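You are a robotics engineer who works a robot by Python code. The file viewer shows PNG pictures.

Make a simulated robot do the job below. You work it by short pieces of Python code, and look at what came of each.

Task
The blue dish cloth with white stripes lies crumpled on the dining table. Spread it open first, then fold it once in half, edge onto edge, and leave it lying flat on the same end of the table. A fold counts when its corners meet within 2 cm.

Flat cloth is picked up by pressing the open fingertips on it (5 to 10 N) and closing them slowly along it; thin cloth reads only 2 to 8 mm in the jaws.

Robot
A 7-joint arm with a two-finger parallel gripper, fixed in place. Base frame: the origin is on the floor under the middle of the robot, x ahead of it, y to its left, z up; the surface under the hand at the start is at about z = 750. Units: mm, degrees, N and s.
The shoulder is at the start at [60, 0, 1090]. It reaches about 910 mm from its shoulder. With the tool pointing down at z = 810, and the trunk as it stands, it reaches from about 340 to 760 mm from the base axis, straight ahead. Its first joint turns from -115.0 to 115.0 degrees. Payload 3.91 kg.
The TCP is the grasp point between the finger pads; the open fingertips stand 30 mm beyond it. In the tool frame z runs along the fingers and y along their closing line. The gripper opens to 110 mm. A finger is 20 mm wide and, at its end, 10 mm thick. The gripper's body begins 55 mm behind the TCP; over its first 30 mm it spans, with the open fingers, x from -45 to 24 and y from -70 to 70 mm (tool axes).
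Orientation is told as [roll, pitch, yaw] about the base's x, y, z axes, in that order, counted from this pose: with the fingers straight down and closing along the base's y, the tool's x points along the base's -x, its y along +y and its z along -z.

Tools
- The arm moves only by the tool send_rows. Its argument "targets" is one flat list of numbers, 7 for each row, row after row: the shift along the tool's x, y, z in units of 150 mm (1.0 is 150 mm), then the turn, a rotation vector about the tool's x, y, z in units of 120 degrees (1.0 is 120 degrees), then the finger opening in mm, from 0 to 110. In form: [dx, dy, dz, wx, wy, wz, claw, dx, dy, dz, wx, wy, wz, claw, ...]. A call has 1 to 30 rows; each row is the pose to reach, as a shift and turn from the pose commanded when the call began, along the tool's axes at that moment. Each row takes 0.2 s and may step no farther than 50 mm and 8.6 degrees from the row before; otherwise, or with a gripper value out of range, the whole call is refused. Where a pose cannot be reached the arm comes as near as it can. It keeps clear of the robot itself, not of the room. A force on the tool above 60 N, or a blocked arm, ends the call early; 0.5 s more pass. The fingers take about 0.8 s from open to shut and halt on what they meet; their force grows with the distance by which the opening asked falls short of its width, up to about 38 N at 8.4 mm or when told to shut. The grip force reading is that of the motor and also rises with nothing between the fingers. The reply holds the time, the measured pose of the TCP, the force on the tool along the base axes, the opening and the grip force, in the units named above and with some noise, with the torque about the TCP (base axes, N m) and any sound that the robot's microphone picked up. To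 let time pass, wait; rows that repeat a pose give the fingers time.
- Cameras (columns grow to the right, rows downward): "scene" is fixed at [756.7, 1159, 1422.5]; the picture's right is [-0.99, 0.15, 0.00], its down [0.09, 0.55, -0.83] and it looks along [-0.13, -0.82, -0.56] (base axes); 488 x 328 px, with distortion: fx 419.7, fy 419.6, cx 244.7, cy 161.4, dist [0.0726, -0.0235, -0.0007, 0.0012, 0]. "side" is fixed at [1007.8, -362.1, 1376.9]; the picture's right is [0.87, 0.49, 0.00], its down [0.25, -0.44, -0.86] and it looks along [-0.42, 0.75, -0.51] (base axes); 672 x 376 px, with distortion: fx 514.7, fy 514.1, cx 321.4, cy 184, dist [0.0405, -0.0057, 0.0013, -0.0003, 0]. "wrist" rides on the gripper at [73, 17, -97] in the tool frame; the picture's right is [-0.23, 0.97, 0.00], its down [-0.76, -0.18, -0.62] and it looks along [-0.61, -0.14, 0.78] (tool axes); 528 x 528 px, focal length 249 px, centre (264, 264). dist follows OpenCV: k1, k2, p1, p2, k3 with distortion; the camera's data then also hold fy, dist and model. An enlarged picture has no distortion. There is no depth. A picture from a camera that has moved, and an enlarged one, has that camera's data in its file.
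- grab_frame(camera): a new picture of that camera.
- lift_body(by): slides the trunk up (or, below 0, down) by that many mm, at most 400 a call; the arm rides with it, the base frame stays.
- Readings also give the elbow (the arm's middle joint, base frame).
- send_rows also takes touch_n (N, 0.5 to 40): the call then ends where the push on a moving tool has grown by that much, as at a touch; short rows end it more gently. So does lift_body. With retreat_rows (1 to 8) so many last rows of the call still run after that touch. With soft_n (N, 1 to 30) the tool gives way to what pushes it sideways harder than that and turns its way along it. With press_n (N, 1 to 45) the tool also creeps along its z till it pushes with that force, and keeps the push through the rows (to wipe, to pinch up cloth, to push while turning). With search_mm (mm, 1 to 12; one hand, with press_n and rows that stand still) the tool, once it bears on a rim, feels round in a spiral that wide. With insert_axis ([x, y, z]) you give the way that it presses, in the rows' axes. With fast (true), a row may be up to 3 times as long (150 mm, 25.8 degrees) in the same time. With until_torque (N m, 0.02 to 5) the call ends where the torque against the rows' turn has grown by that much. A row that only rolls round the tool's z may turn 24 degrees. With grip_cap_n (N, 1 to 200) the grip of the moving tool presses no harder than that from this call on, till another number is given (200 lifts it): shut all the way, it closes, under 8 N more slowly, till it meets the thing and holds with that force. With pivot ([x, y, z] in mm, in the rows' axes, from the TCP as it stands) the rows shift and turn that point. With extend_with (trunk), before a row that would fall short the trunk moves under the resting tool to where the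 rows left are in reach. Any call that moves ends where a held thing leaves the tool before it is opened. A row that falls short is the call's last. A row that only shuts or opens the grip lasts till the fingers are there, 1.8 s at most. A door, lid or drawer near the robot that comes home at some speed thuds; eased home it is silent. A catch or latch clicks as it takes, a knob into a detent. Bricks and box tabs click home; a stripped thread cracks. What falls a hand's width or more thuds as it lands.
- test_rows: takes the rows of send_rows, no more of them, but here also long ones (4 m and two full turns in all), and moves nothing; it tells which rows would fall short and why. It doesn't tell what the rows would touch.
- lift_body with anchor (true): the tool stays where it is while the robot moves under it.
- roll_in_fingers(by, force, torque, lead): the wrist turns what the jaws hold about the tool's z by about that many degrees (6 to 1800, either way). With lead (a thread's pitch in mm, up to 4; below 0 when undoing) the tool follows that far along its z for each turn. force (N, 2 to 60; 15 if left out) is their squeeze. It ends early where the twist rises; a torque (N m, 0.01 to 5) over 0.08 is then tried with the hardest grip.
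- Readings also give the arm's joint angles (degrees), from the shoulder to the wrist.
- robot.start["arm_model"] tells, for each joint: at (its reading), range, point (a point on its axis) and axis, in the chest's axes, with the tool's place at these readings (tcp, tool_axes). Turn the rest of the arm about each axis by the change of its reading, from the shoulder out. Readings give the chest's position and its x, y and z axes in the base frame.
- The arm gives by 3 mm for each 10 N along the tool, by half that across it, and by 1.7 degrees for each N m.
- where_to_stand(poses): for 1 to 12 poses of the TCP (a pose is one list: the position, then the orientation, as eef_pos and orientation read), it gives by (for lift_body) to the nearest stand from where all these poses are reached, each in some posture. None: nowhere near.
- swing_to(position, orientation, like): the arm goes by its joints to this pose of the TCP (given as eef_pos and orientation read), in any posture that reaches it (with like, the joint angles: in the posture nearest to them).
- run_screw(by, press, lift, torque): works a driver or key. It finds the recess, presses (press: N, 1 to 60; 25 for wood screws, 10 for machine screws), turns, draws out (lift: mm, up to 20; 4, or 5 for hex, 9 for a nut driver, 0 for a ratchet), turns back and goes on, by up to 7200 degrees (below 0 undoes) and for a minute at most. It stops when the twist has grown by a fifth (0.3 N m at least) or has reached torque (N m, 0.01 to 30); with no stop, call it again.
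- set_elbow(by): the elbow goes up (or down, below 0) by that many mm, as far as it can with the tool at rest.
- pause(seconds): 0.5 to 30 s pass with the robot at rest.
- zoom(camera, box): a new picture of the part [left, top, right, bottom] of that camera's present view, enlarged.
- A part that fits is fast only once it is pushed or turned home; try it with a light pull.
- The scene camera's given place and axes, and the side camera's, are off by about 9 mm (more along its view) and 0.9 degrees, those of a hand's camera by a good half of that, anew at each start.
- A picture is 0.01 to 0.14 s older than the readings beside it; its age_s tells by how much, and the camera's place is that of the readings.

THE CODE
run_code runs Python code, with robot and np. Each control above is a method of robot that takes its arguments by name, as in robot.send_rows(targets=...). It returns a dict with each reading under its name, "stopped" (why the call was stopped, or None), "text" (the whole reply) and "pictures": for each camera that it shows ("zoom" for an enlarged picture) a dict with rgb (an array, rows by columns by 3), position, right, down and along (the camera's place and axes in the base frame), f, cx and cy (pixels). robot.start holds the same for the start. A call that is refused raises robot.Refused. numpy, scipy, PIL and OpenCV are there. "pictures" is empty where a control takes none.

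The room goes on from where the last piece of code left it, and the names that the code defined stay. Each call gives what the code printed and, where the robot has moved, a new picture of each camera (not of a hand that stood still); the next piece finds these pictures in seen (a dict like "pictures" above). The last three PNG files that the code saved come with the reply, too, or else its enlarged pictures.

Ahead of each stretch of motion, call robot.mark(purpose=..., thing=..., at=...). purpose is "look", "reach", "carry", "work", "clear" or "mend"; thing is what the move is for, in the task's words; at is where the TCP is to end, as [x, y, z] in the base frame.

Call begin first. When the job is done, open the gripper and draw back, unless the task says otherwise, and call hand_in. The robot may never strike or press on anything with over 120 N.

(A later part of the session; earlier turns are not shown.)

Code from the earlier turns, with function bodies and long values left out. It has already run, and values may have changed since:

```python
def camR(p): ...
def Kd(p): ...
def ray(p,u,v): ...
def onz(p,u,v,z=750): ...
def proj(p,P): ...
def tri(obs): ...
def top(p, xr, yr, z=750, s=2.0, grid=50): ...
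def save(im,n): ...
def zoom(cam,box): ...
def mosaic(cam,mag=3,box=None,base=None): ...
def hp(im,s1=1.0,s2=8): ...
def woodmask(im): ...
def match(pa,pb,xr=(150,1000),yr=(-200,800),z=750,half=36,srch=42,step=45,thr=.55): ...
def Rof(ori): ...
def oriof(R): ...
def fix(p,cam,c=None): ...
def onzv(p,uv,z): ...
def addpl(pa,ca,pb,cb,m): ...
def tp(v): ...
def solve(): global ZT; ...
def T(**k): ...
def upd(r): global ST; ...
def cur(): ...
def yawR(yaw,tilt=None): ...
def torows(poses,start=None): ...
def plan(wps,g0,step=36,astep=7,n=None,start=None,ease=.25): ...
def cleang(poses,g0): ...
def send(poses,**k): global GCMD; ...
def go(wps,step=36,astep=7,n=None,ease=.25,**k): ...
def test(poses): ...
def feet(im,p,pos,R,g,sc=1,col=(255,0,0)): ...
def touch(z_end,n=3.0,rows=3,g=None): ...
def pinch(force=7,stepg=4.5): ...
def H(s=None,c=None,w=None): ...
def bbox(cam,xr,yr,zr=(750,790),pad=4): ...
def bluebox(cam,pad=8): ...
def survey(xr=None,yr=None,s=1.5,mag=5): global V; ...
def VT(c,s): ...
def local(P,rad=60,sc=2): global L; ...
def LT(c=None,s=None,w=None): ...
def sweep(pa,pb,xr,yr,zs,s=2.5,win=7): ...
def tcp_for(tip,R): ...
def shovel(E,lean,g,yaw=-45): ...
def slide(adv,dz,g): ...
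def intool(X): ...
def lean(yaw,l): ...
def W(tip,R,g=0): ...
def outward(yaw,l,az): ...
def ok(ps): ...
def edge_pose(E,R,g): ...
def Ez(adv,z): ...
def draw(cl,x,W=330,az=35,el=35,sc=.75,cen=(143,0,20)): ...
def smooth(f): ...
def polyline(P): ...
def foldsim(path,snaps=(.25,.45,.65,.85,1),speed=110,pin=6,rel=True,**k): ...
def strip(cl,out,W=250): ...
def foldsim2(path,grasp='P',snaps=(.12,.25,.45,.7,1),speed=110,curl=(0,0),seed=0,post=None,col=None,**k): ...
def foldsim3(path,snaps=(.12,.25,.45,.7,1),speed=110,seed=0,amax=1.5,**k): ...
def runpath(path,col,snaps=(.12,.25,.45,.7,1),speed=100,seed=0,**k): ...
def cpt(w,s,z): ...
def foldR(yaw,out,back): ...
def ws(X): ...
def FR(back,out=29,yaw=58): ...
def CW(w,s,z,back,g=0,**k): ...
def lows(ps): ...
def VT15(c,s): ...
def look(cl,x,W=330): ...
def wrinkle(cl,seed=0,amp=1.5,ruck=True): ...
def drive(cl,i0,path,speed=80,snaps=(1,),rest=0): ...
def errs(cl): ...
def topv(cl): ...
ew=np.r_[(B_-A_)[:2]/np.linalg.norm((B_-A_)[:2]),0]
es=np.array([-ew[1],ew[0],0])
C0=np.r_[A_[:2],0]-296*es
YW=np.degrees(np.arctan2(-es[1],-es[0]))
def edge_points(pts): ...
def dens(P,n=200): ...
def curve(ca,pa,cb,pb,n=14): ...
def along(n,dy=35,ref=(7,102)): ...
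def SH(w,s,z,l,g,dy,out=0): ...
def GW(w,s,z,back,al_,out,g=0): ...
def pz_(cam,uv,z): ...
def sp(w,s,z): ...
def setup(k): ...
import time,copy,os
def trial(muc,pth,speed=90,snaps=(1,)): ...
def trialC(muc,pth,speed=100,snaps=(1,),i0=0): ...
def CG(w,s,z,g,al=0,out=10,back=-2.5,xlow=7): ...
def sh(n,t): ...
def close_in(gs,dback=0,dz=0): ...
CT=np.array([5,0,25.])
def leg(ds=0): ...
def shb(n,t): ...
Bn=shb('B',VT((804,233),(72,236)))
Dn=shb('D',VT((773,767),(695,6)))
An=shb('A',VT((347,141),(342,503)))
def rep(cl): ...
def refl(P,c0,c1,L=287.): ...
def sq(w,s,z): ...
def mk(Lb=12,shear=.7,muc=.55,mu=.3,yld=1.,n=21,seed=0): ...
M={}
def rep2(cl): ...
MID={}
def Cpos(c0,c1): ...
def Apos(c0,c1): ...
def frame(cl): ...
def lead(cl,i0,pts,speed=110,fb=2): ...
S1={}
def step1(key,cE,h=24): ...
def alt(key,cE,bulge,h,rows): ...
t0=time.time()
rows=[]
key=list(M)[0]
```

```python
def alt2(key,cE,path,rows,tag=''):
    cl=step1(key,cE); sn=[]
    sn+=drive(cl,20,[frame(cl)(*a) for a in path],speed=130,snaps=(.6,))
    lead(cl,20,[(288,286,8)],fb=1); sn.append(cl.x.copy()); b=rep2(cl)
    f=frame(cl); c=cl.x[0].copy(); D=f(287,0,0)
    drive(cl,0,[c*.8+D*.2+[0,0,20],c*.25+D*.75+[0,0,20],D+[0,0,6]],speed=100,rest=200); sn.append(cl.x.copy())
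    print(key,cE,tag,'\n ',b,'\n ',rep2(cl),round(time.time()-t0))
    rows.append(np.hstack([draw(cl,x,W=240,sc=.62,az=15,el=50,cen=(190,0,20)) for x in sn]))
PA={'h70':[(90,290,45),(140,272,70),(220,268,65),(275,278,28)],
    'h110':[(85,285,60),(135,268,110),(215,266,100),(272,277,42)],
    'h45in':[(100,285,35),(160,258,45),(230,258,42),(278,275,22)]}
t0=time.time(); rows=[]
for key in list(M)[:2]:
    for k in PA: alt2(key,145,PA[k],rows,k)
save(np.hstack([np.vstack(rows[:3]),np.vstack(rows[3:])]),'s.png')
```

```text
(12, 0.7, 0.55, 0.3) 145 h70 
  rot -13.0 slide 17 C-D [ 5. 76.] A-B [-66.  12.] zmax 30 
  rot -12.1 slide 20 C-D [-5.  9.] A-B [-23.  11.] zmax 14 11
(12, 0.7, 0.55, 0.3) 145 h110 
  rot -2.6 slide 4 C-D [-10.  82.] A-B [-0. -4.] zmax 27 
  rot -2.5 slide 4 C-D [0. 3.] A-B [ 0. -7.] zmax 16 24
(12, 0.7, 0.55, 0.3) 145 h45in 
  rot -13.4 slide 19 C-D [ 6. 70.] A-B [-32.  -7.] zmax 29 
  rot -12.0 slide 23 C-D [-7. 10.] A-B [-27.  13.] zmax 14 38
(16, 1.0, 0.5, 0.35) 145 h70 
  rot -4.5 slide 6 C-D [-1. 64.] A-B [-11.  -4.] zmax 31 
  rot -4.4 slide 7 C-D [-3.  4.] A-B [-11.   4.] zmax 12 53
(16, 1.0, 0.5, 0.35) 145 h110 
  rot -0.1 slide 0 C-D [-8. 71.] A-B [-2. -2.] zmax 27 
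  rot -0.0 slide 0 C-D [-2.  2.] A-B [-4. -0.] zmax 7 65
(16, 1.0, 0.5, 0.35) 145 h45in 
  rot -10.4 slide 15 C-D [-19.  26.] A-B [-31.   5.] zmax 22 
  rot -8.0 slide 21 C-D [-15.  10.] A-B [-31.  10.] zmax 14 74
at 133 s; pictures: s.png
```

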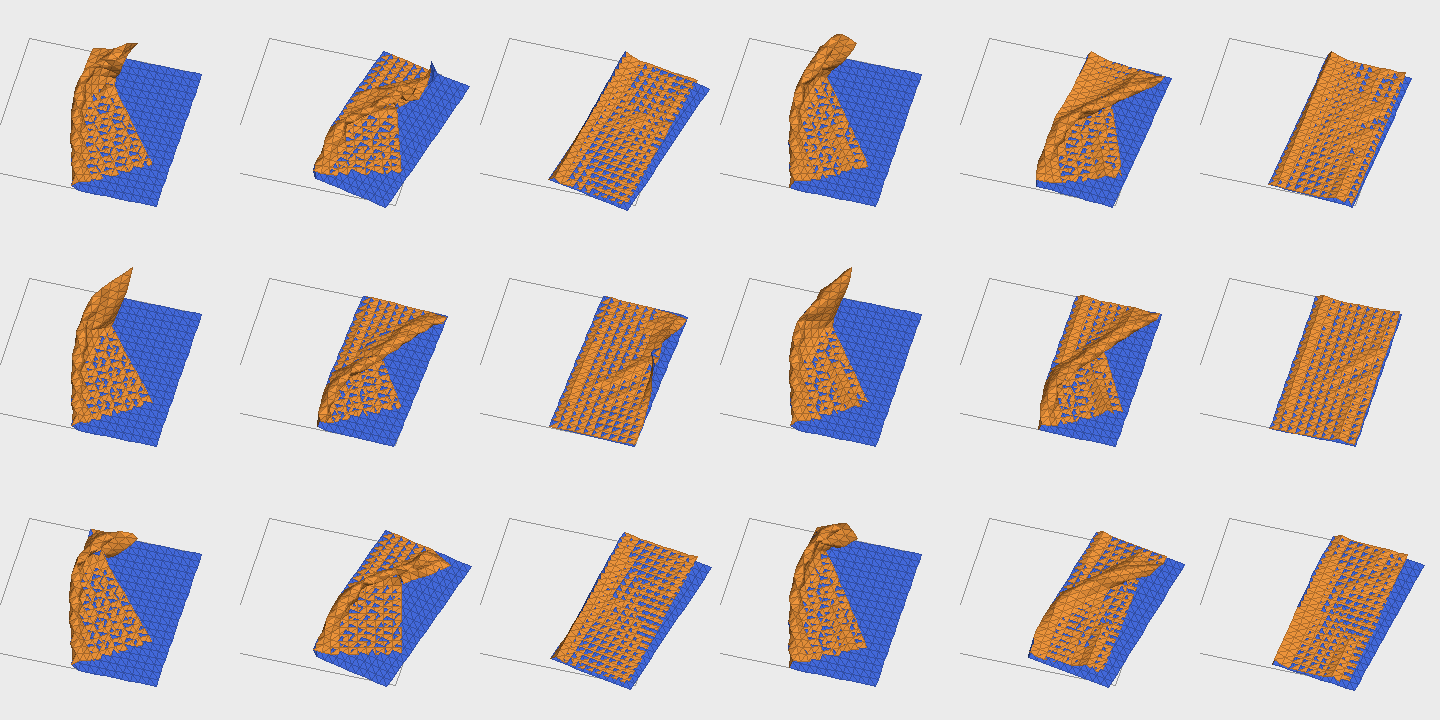

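```python
def setframe(B,D,Lw=293.):
    global C0,ew,es,YW
    es=np.r_[(B-D)[:2],0]; es/=np.linalg.norm(es); ew=np.array([es[1],-es[0],0]); C0=np.r_[D[:2],0]-Lw*ew
    YW=np.degrees(np.arctan2(-ew[0],ew[1]))
OLD=(C0.copy(),ew.copy(),es.copy(),YW)
setframe(Bn,Dn); print(C0,ew,es,YW, ws(Bn),ws(Dn),ws(An))
p,R=cur(); c=ws(p+R@CT); print('C',c)
piv=np.array([50.5,290.4]); rad=np.sqrt(((c[:2]-piv)**2).sum()+(c[2]-752)**2); print(rad)
def onc(w,z,r): return piv[1]-np.sqrt(r*r-(w-piv[0])**2-(z-752)**2)
wps=[]
for w,z,rr,bk,yaw,out in ((155,779,286,25,50,24),(190,783,286.5,24,53,17),(225,780,287,22,56,9),(248,771,287.5,19,58,3),(257,764.5,288,16,58,0)):
    s=onc(w,z,rr); print(w,round(s,1),z); wps.append(GW(w,s,z,bk,yaw-YW,out))
ps=plan(wps,0,step=17,astep=5)
print(lows(ps))
if ok(ps):
    robot.mark(purpose='work',thing='dish cloth: fold, swinging the first corner over',at=[float(v) for v in ps[-1][0]])
    r=send(ps); p,R=cur(); print(ws(p+R@CT))
    V={}
    V['scene']=fix(mosaic('scene',6,[235,160,385,295]),'scene')
    V['side']=fix(mosaic('side',6,[210,150,400,275]),'side')
    save(V['scene']['rgb'],'v_scene.png'); save(V['side']['rgb'],'v_side.png')
```

```text
[726.9 517.    0. ] [-0.9  0.4  0. ] [-0.4 -0.9  0. ] 66.8939721351105 [293.  290.3 751.8] [293.    0.  753.4] [ 95.7 299.  756.6]
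C [131.2  16.5 774. ]
286.4225864751374
155 25.5 779
190 42.1 783
225 64.3 780
248 82.3 771
257 90.0 764.5
{'finger': [764, 766, 768, 771, 773, 773, 772, 770, 766, 761, 758, 757], 'body': [805, 808, 812, 817, 821, 824, 826, 828, 827, 825, 825, 824], 'cam': [809, 813, 820, 829, 837, 843, 849, 854, 857, 858, 859, 859]}
12 every row is in reach
t 136.8 pos [450.6, 542.9, 788.9] ori [-16.0, -0.1, 57.8] F [0.8, -0.6, 0.0] open 1.1 grip 38.0 stop None
[258.3  90.6 764.9]
at 137 s; pictures: scene, wrist, side, v_scene.png, v_side.png
```

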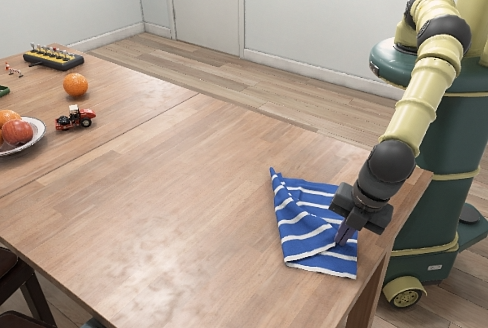

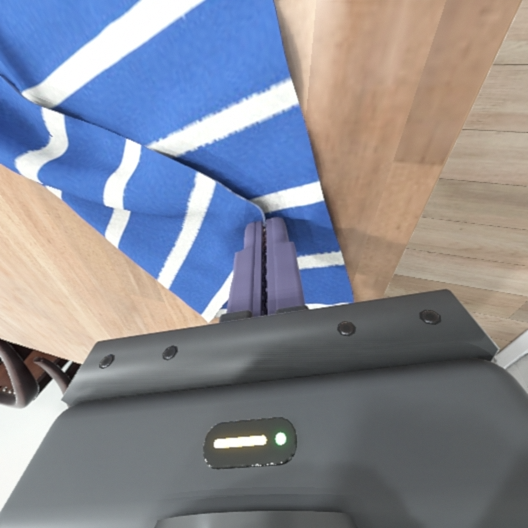

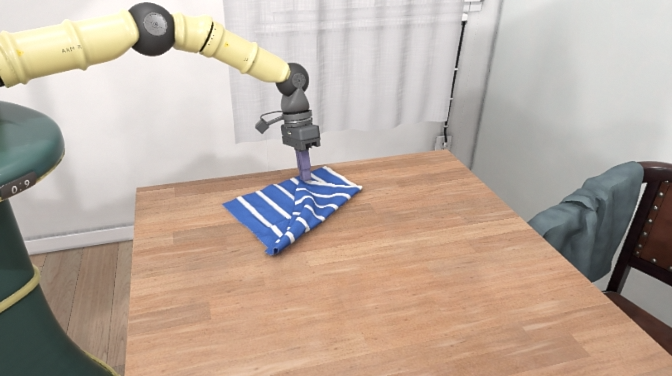

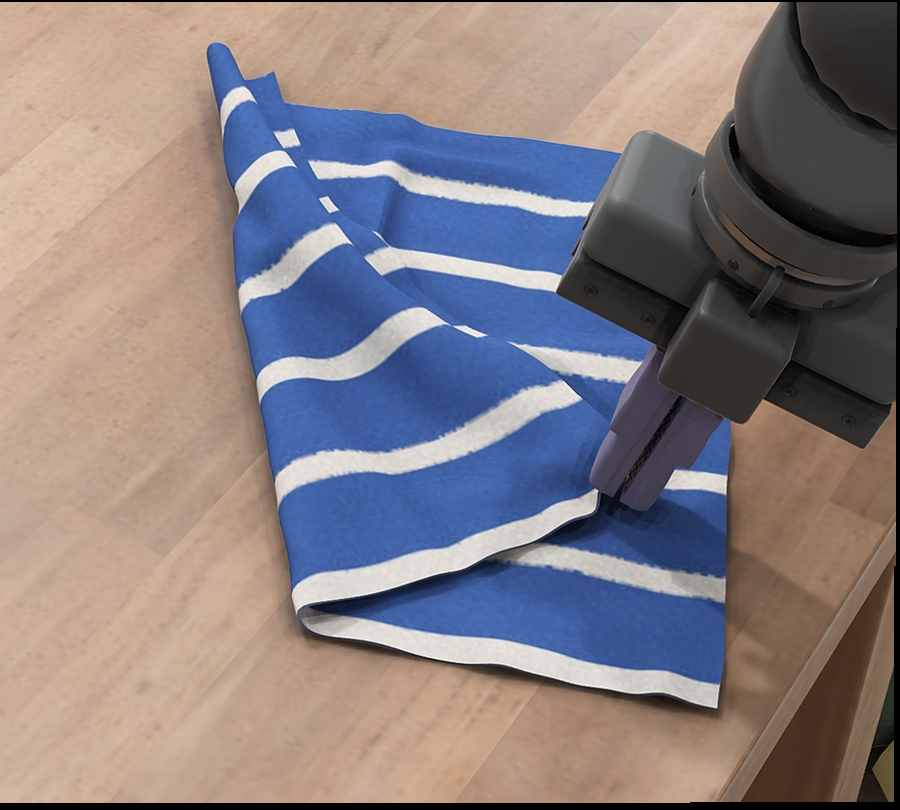

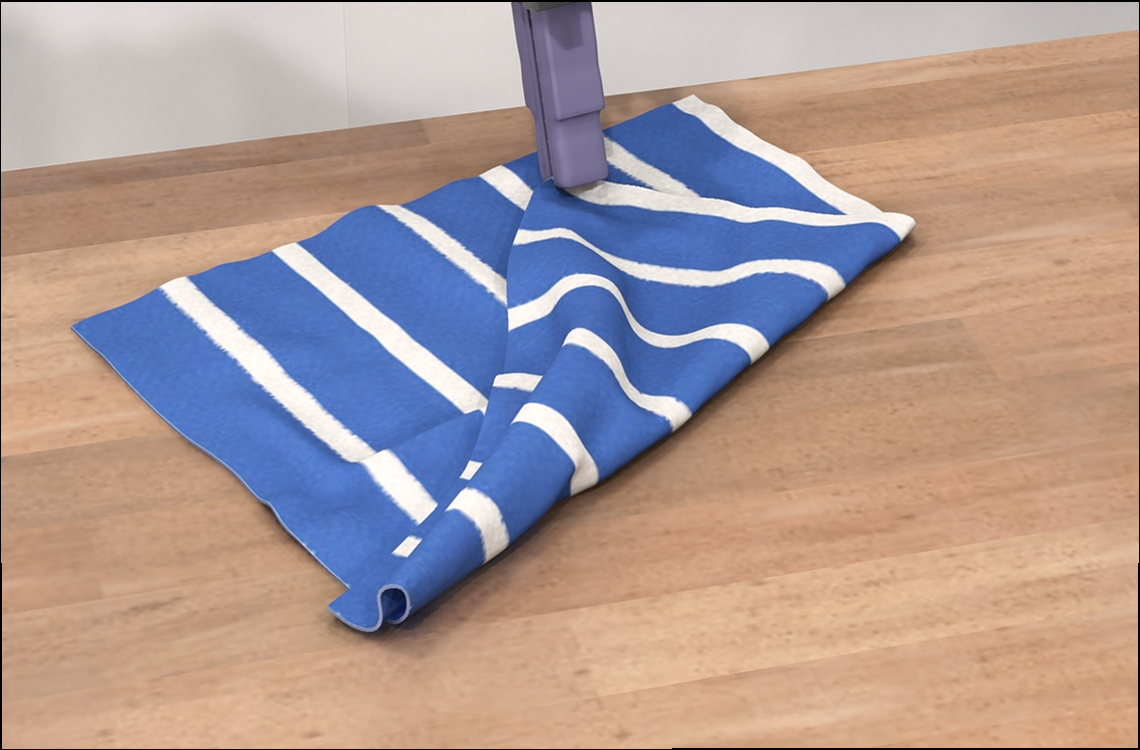

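```python
An=shb('A',VT((273,72),(329,607)))
shb('B',(onz(V['side'],72,326,751.8),0)); shb('D',VT((718,709),(695,96)))
shb('creaseC',VT((297,617),(914,222)))
shb('ridgeA',VT((216,42),(393,585)))
local(An,rad=45)
```

```text
A [524.4 270.8 756.7] [ 89.6 305.9 756.7] [0.2, 0.2]
B [344.4 364.6 751.8] [292.  290.3 751.8] 0
D [456.5 632.9 753. ] [294.3  -0.5 753. ] [0.7, 0.7]
creaseC [584.4 578.1 758.6] [155.1  -0.3 758.6] [0.2, 0.2]
ridgeA [550.3 270.4 775.7] [ 65.7 296.1 775.7] [0.1, 0.1]
at 137 s; pictures: l_scene.png, l_side.png, l_wrist.png
```

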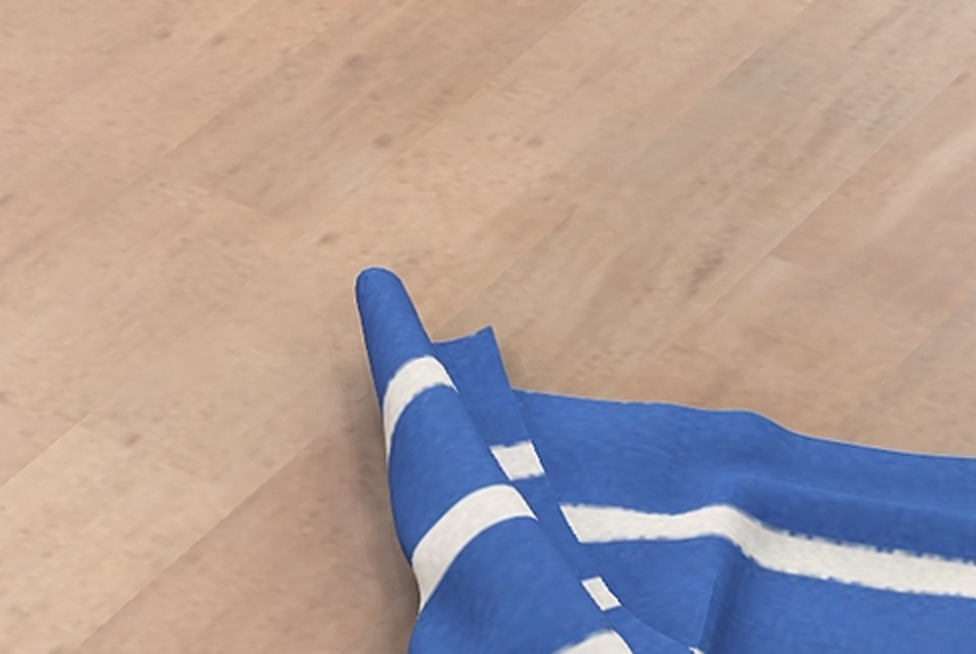

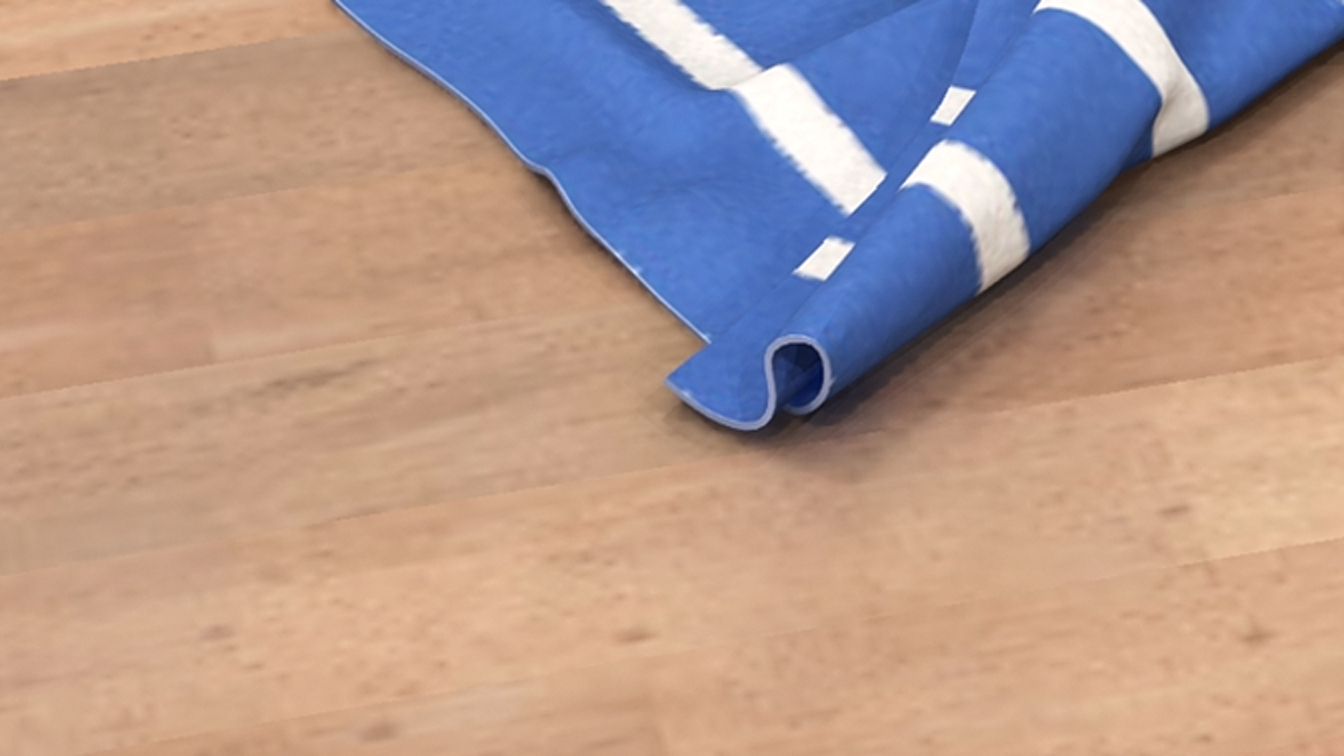

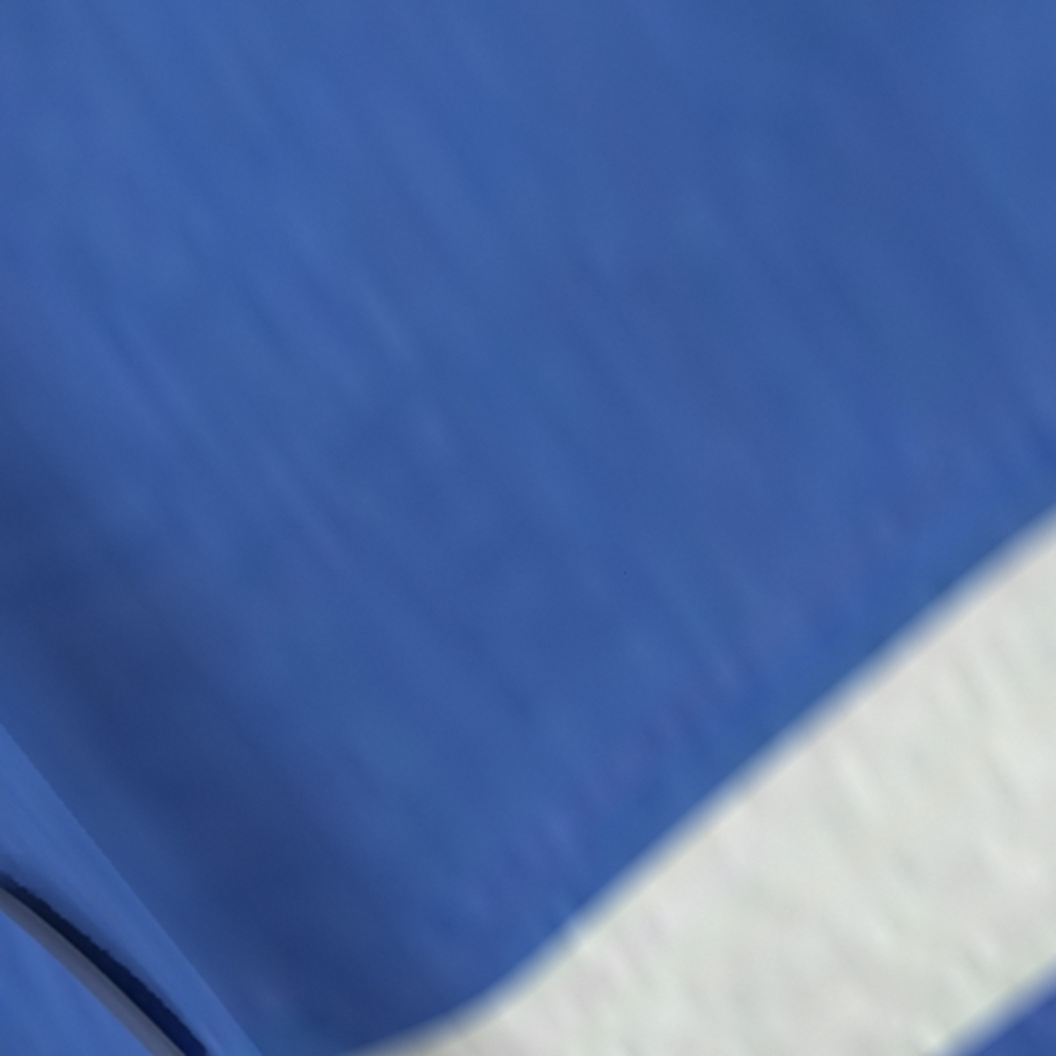

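```python
p,R=cur()
p1=p+R[:,1]*5
rel=[(p,R,0),(p+R[:,1]*2.5+[0,0,1],R,6),(p1+[0,0,2.5],R,12)][1:]
def AG(w,s,z,g,al=70,back=0,out=0): return CG(w,s,z,g,al=al,out=out,back=back,xlow=0)
hov=AG(87.5,289,782,28)
wps=[(p1+[0,0,22]+R[:,1]*3,FR(13,0,61),12),(cpt(205,160,838),FR(6,0,88),20),(cpt(115,275,830),FR(1,0,129),28),hov]
ps=rel+cleang(plan(wps,12,step=42,astep=8,start=(rel[-1][0],R)),12)
print(lows(ps)); print([round(q[2]) for q in ps])
if ok(ps):
    robot.mark(purpose='reach',thing='dish cloth: let go of the first corner and go to the second',at=[float(v) for v in ps[-1][0]])
    r=send(ps)
    V={}
    V['scene']=fix(mosaic('scene',6,[235,160,385,295]),'scene')
    V['side']=fix(mosaic('side',6,[210,150,400,275]),'side')
    local(An,rad=40,sc=2)
```

```text
{'finger': [757, 758, 764, 777, 787, 798, 805, 807, 807, 806, 805, 803, 801, 794, 785, 782], 'body': [825, 826, 832, 849, 860, 873, 882, 886, 887, 887, 887, 886, 884, 878, 870, 867], 'cam': [860, 861, 867, 883, 895, 907, 915, 919, 919, 919, 919, 917, 915, 909, 900, 897]}
[6, 12, 12, 12, 12, 16, 16, 20, 20, 20, 25, 28, 28, 28, 28, 28]
16 every row is in reach
t 141.0 pos [525.0, 274.0, 813.5] ori [-0.1, 0.1, 136.7] F [-0.2, -0.4, -1.0] open 28.3 grip 0.0 stop None
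at 141 s; pictures: scene, wrist, side, l_scene.png, l_side.png, l_wrist.png
```

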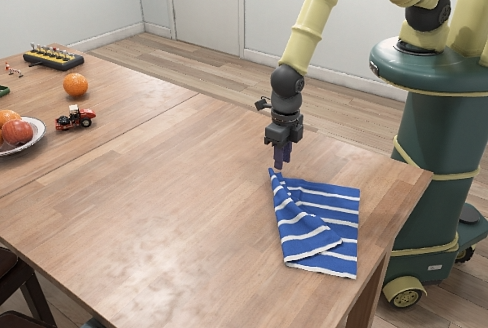

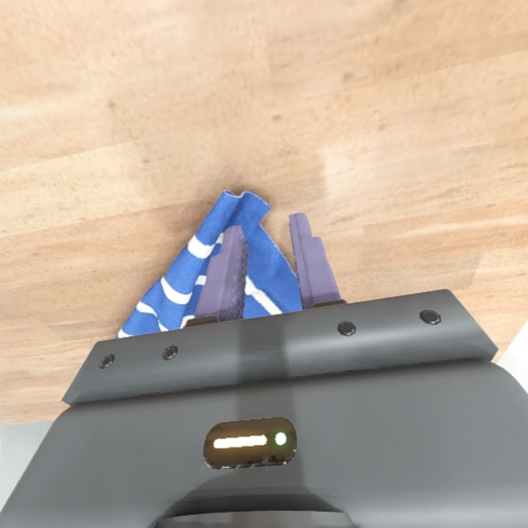

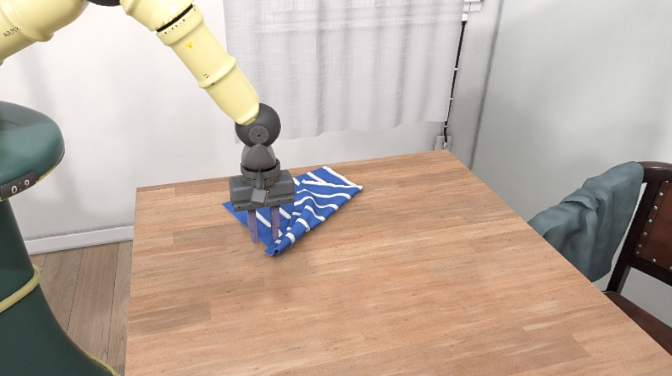

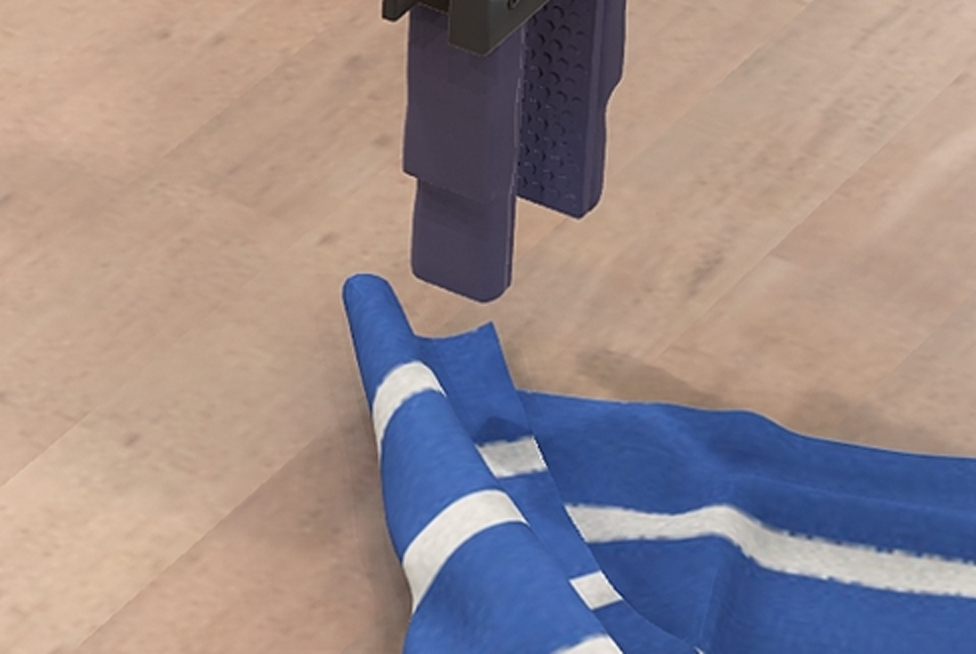

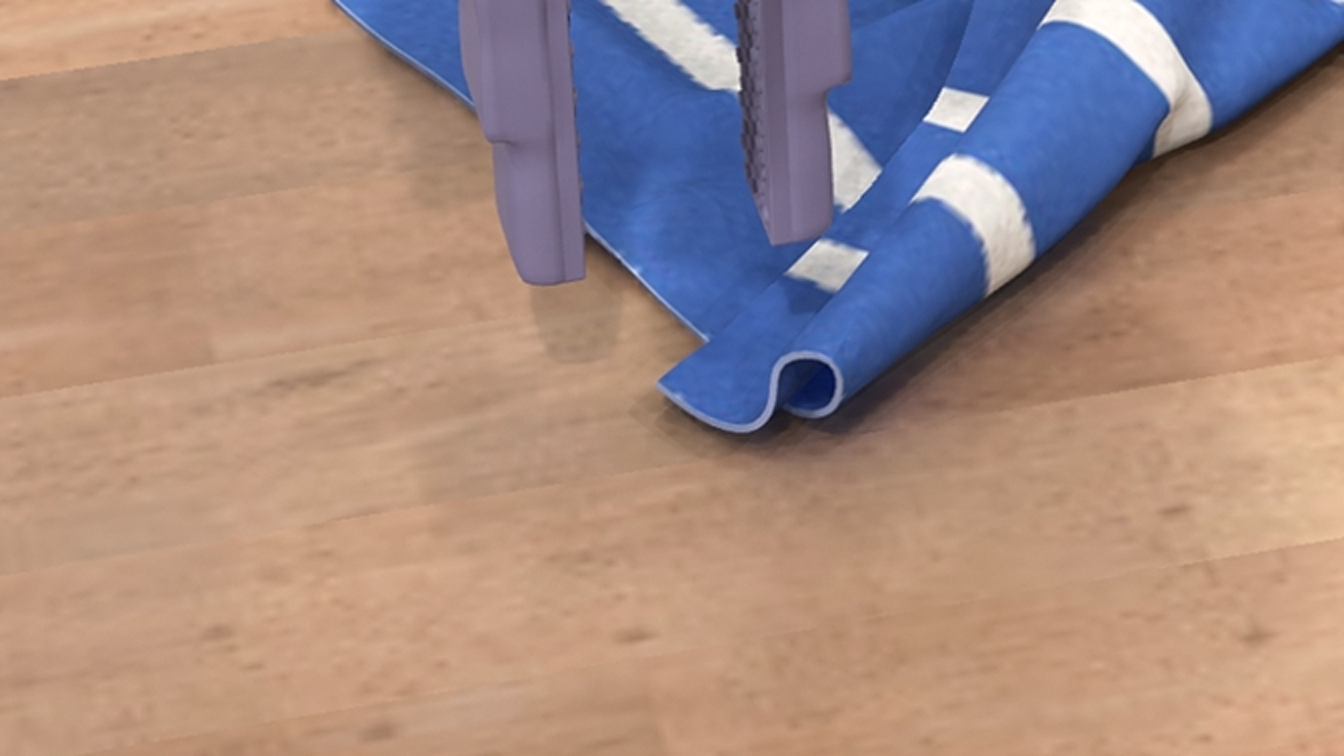

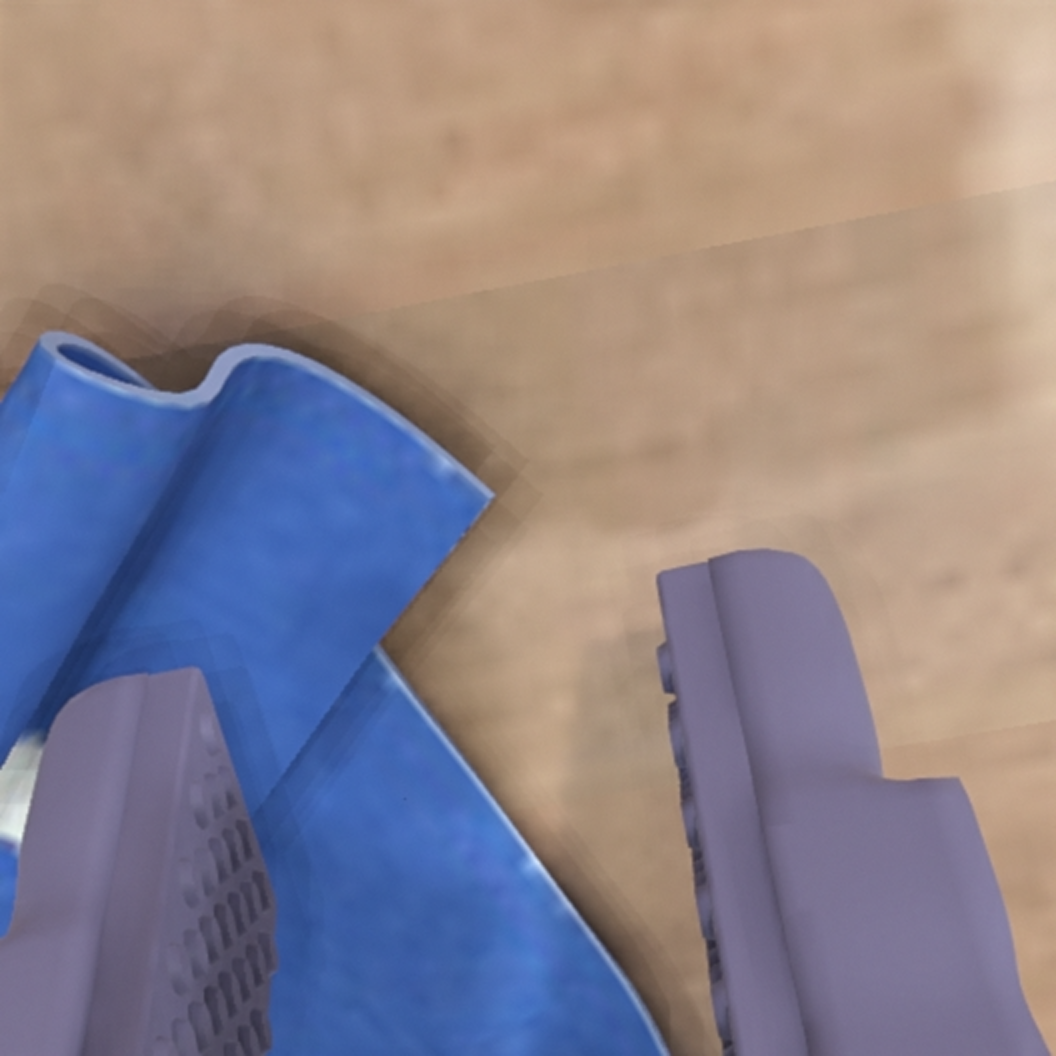

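```python
p,R=cur()
At=shb('A',LT((492,321),(656,384))); shb('A3',LT((492,321),(656,384),(493,496)))
f1=shb('rear fin +x corner',LT(s=(772,245),w=(198,668))); f2=shb('front fin +x corner',LT(s=(585,280),w=(658,573)))
f3=shb('front fin -x corner',(onz(L['scene'],582,219,783.5+1.5),0))
for q in [(10,-14,30),(-10,-14,30),(10,14,30),(-10,14,30)]:
    X=p+R@np.array(q); print(q,ws(X).round(1),[proj(L[c],X)[0].round() for c in L])
print('A in tool',R.T@(At-p), R.T@(f1-p),R.T@(f2-p),R.T@(f3-p))
save(V['scene']['rgb'],'v_scene.png'); save(V['side']['rgb'],'v_side.png')
```

```text
A [523.4 268.8 757. ] [ 89.8 308.2 757. ] [0.2, 0.2]
A3 [525.1 269.4 757.2] [ 88.4 307.  757.2] [1.7, 1.6, 3.1]
rear fin +x corner [544.7 276.1 788.6] [ 73.  293.1 788.6] [2.1, 2.1]
front fin +x corner [522.9 256.9 785. ] [ 85.6 319.3 785. ] [2.3, 2.3]
front fin -x corner [505.6 272.3 785. ] [107.6 311.9 785. ] 0
(10, -14, 30) [ 76.1 293.  783.5] [array([421., 253.]), array([776., 257.]), array([263., 656.])]
(-10, -14, 30) [ 94.9 286.1 783.5] [array([502., 284.]), array([748., 184.]), array([339., 904.])]
(10, 14, 30) [ 85.8 319.3 783.5] [array([488., 191.]), array([600., 288.]), array([694., 567.])]
(-10, 14, 30) [104.5 312.4 783.5] [array([568., 221.]), array([575., 214.]), array([740., 828.])]
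A in tool [ 2.3  5.  56.5] [ 12.9 -15.   25. ] [10.2 13.9 28.5] [-13.1  14.6  28.5]
at 141 s; pictures: v_scene.png, v_side.png
```

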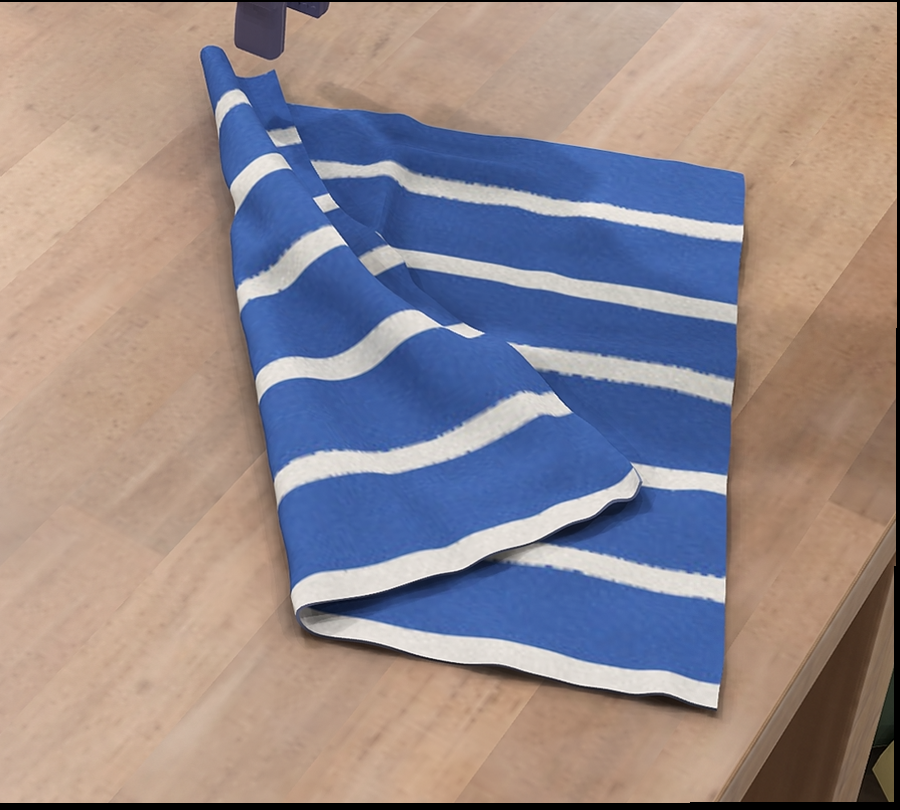

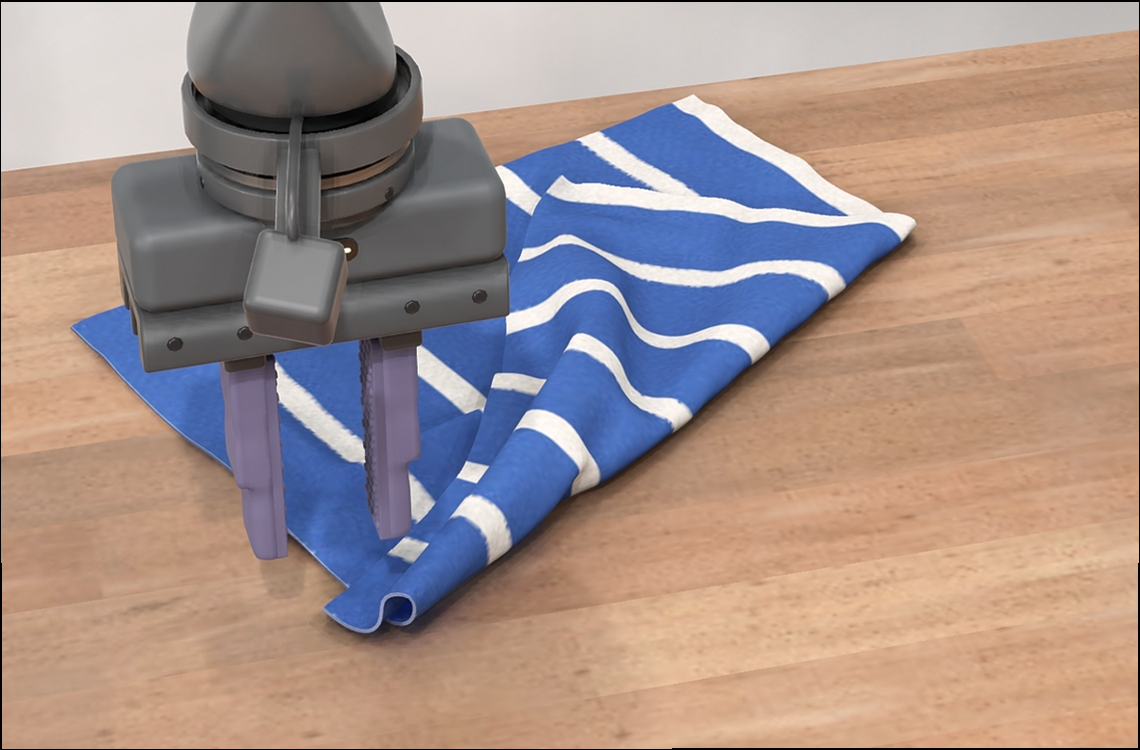

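```python
ps=[AG(88,290,z,28) for z in (779,774,769,764,760,757.5,756,755,754,753,752,751,750)]
if ok(ps):
    robot.mark(purpose='reach',thing='dish cloth: second corner of the top layer',at=[float(v) for v in ps[-3][0]])
    r=send(ps,touch_n=1.5)
    p,R=cur()
    for q in [(0,-14,30),(0,14,30)]: print(ws(p+R@np.array(q)).round(1))
    local(An,rad=35,sc=2)
```

```text
13 every row is in reach
t 144.0 pos [522.5, 274.3, 782.6] ori [0.2, -0.3, 137.3] F [0.9, -0.2, 1.5] open 28.3 grip 0.0 stop stopped in row 12: the force on the tool changed by as much as was asked; the commanded pose now lies on the row's line, as far along as the tool got
[ 88.3 290.3 752.6]
[ 97.7 316.7 752.6]
at 144 s; pictures: scene, wrist, side, l_scene.png, l_side.png, l_wrist.png
```

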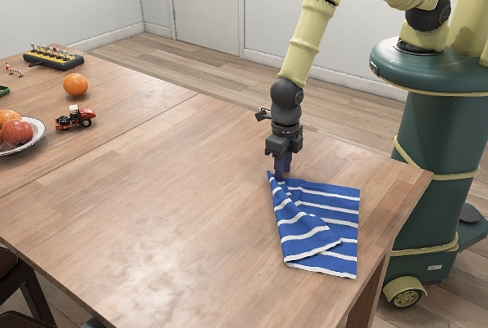

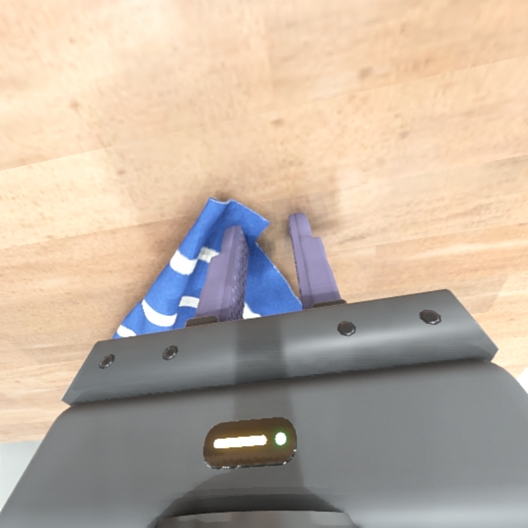

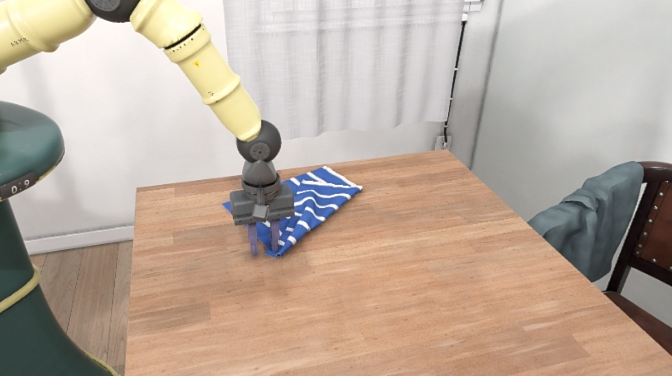

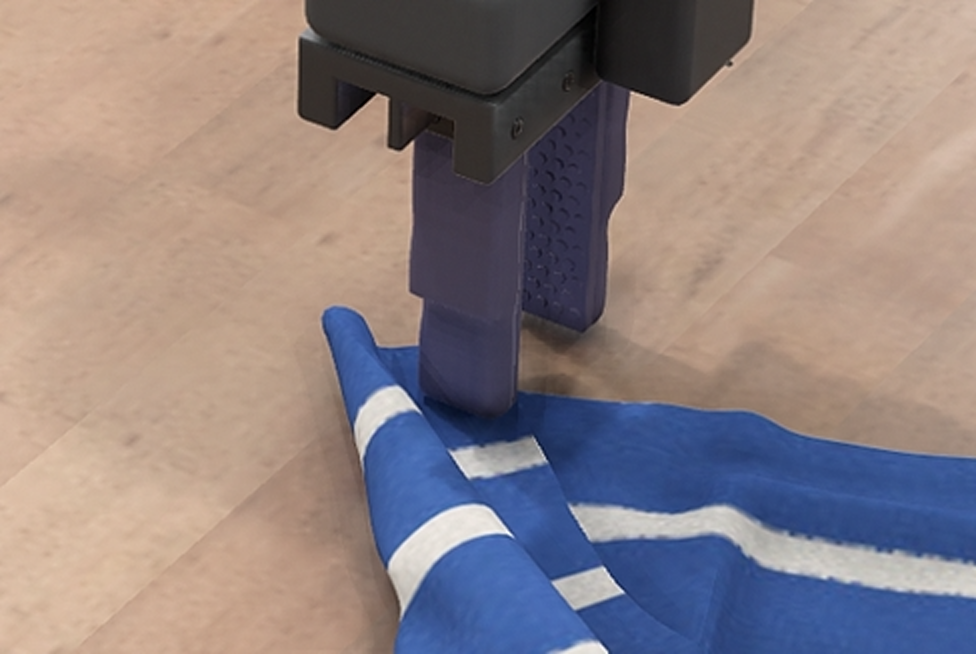

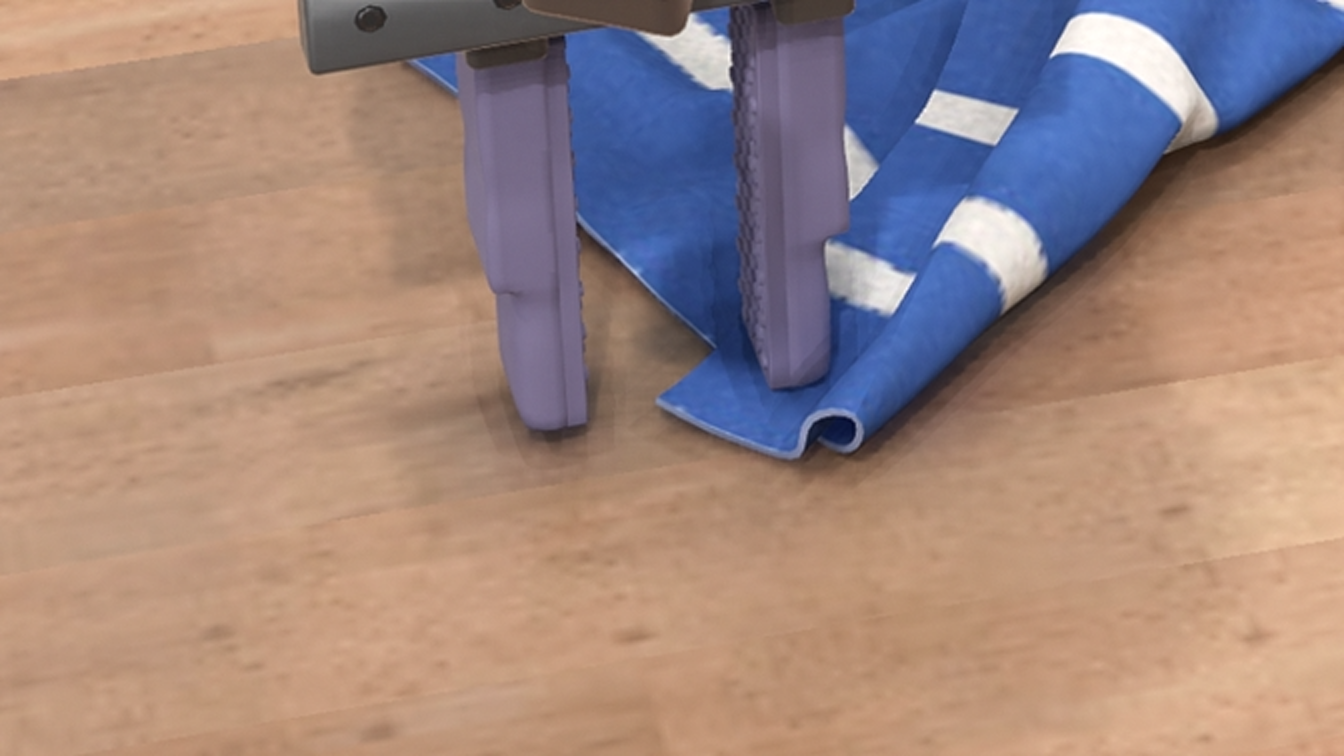

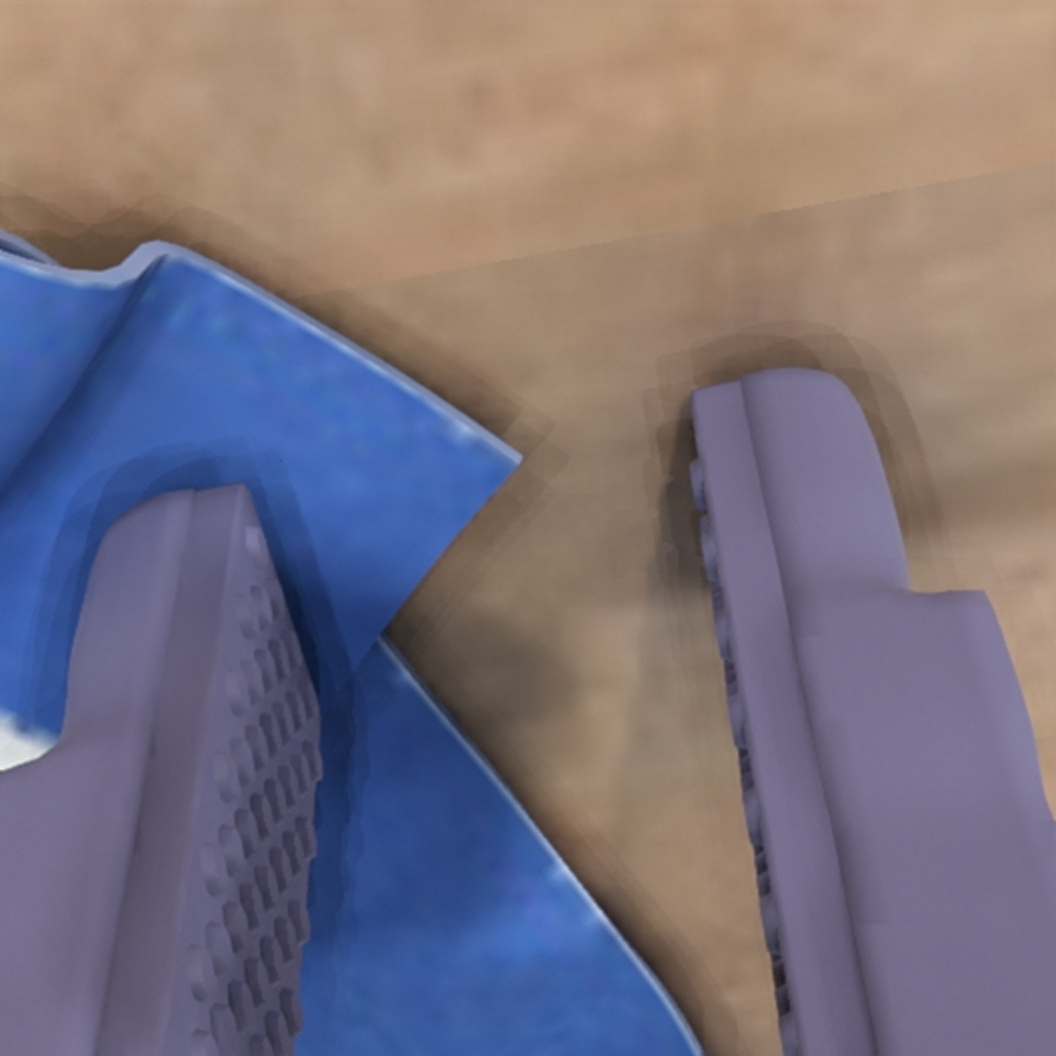

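```python
p,R=cur()
a=shb('A',LT(s=(656,402),w=(522,458))); f2=shb('front +x corner',LT(s=(587,424),w=(693,393))); f1=shb('rear +x corner',LT(s=(773,388),w=(246,486)))
e=shb('edge cross',LT(s=(715,348),w=(383,632)))
print(R.T@(a-f2),R.T@(a-f1),R.T@(f2-f1))
```

```text
A [526.6 266.4 756.2] [ 86.  309.1 756.2] [1.1, 1.1]
front +x corner [519.9 257.  755.3] [ 88.4 320.4 755.3] [1.1, 1.1]
rear +x corner [540.9 277.6 757.3] [ 77.2 293.1 757.3] [0.8, 0.8]
edge cross [527.  282.2 756.7] [ 91.8 294.4 756.7] [1.1, 1.1]
[ -1.5 -11.5  -0.9] [-2.9 18.   1.2] [-1.5 29.4  2.1]
at 144 s; pictures: none, as the robot has not moved
```

```python
p,R=cur(); pv=ws(p+R@np.array([0,-14,30.])); sx=ws(p+R@np.array([5,-14,30.]))
ps=[AG(pv[0],pv[1],pv[2]+2.5,28,back=.5),AG((pv[0]+sx[0])/2,(pv[1]+sx[1])/2,pv[2]+3.5,28,back=2),AG(sx[0],sx[1],pv[2]+3,28,back=3.5)]
ps+=[AG(sx[0],sx[1],pv[2]+dz,28,back=3.5) for dz in (2,1,0,-1,-2,-3)]
robot.mark(purpose='reach',thing='dish cloth: second corner of the top layer',at=[float(v) for v in ps[-4][0]])
r=send(ps[:3]); print(r['text'][-200:])
p,R=cur()
r=send([(p-np.array([0,0,dz]),R,28) for dz in (1,2,3,4,5,6,7)],touch_n=2.0)
p,R=cur()
for q in [(0,-14,30),(0,14,30)]: print(ws(p+R@np.array(q)).round(1))
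print(r['ft_torque'], R.T@np.array(r['ft_torque']))
local(An,rad=35,sc=2)
```

```text
t 145.1 pos [524.6, 269.6, 783.8] ori [-3.3, 0.1, 136.8] F [0.5, -1.2, -0.6] open 28.3 grip 0.1 stop None
rn about the tool's z of: [330.0, -110.0]
trunk travel left (down, up): [-661.0, 329.0]
chest position: [0.6, 0.3, 1076.1]
chest axes: [[1.0, -0.0019, -0.0003], [0.0019, 1.0, 0.0], [0.0003, 0.0, 1.0]]
t 146.7 pos [525.3, 270.8, 780.8] ori [-3.3, 0.1, 136.8] F [0.3, 0.2, 0.7] open 28.3 grip 0.2 stop stopped in row 5: the force on the tool changed by as much as was asked; the commanded pose now lies on the row's line, as far along as the tool got
[ 83.4 290.8 751.7]
[ 93.  317.1 750. ]
[0.03, -0.02, -0.02] [ 0. -0.  0.]
at 147 s; pictures: scene, wrist, side, l_scene.png, l_side.png, l_wrist.png
```

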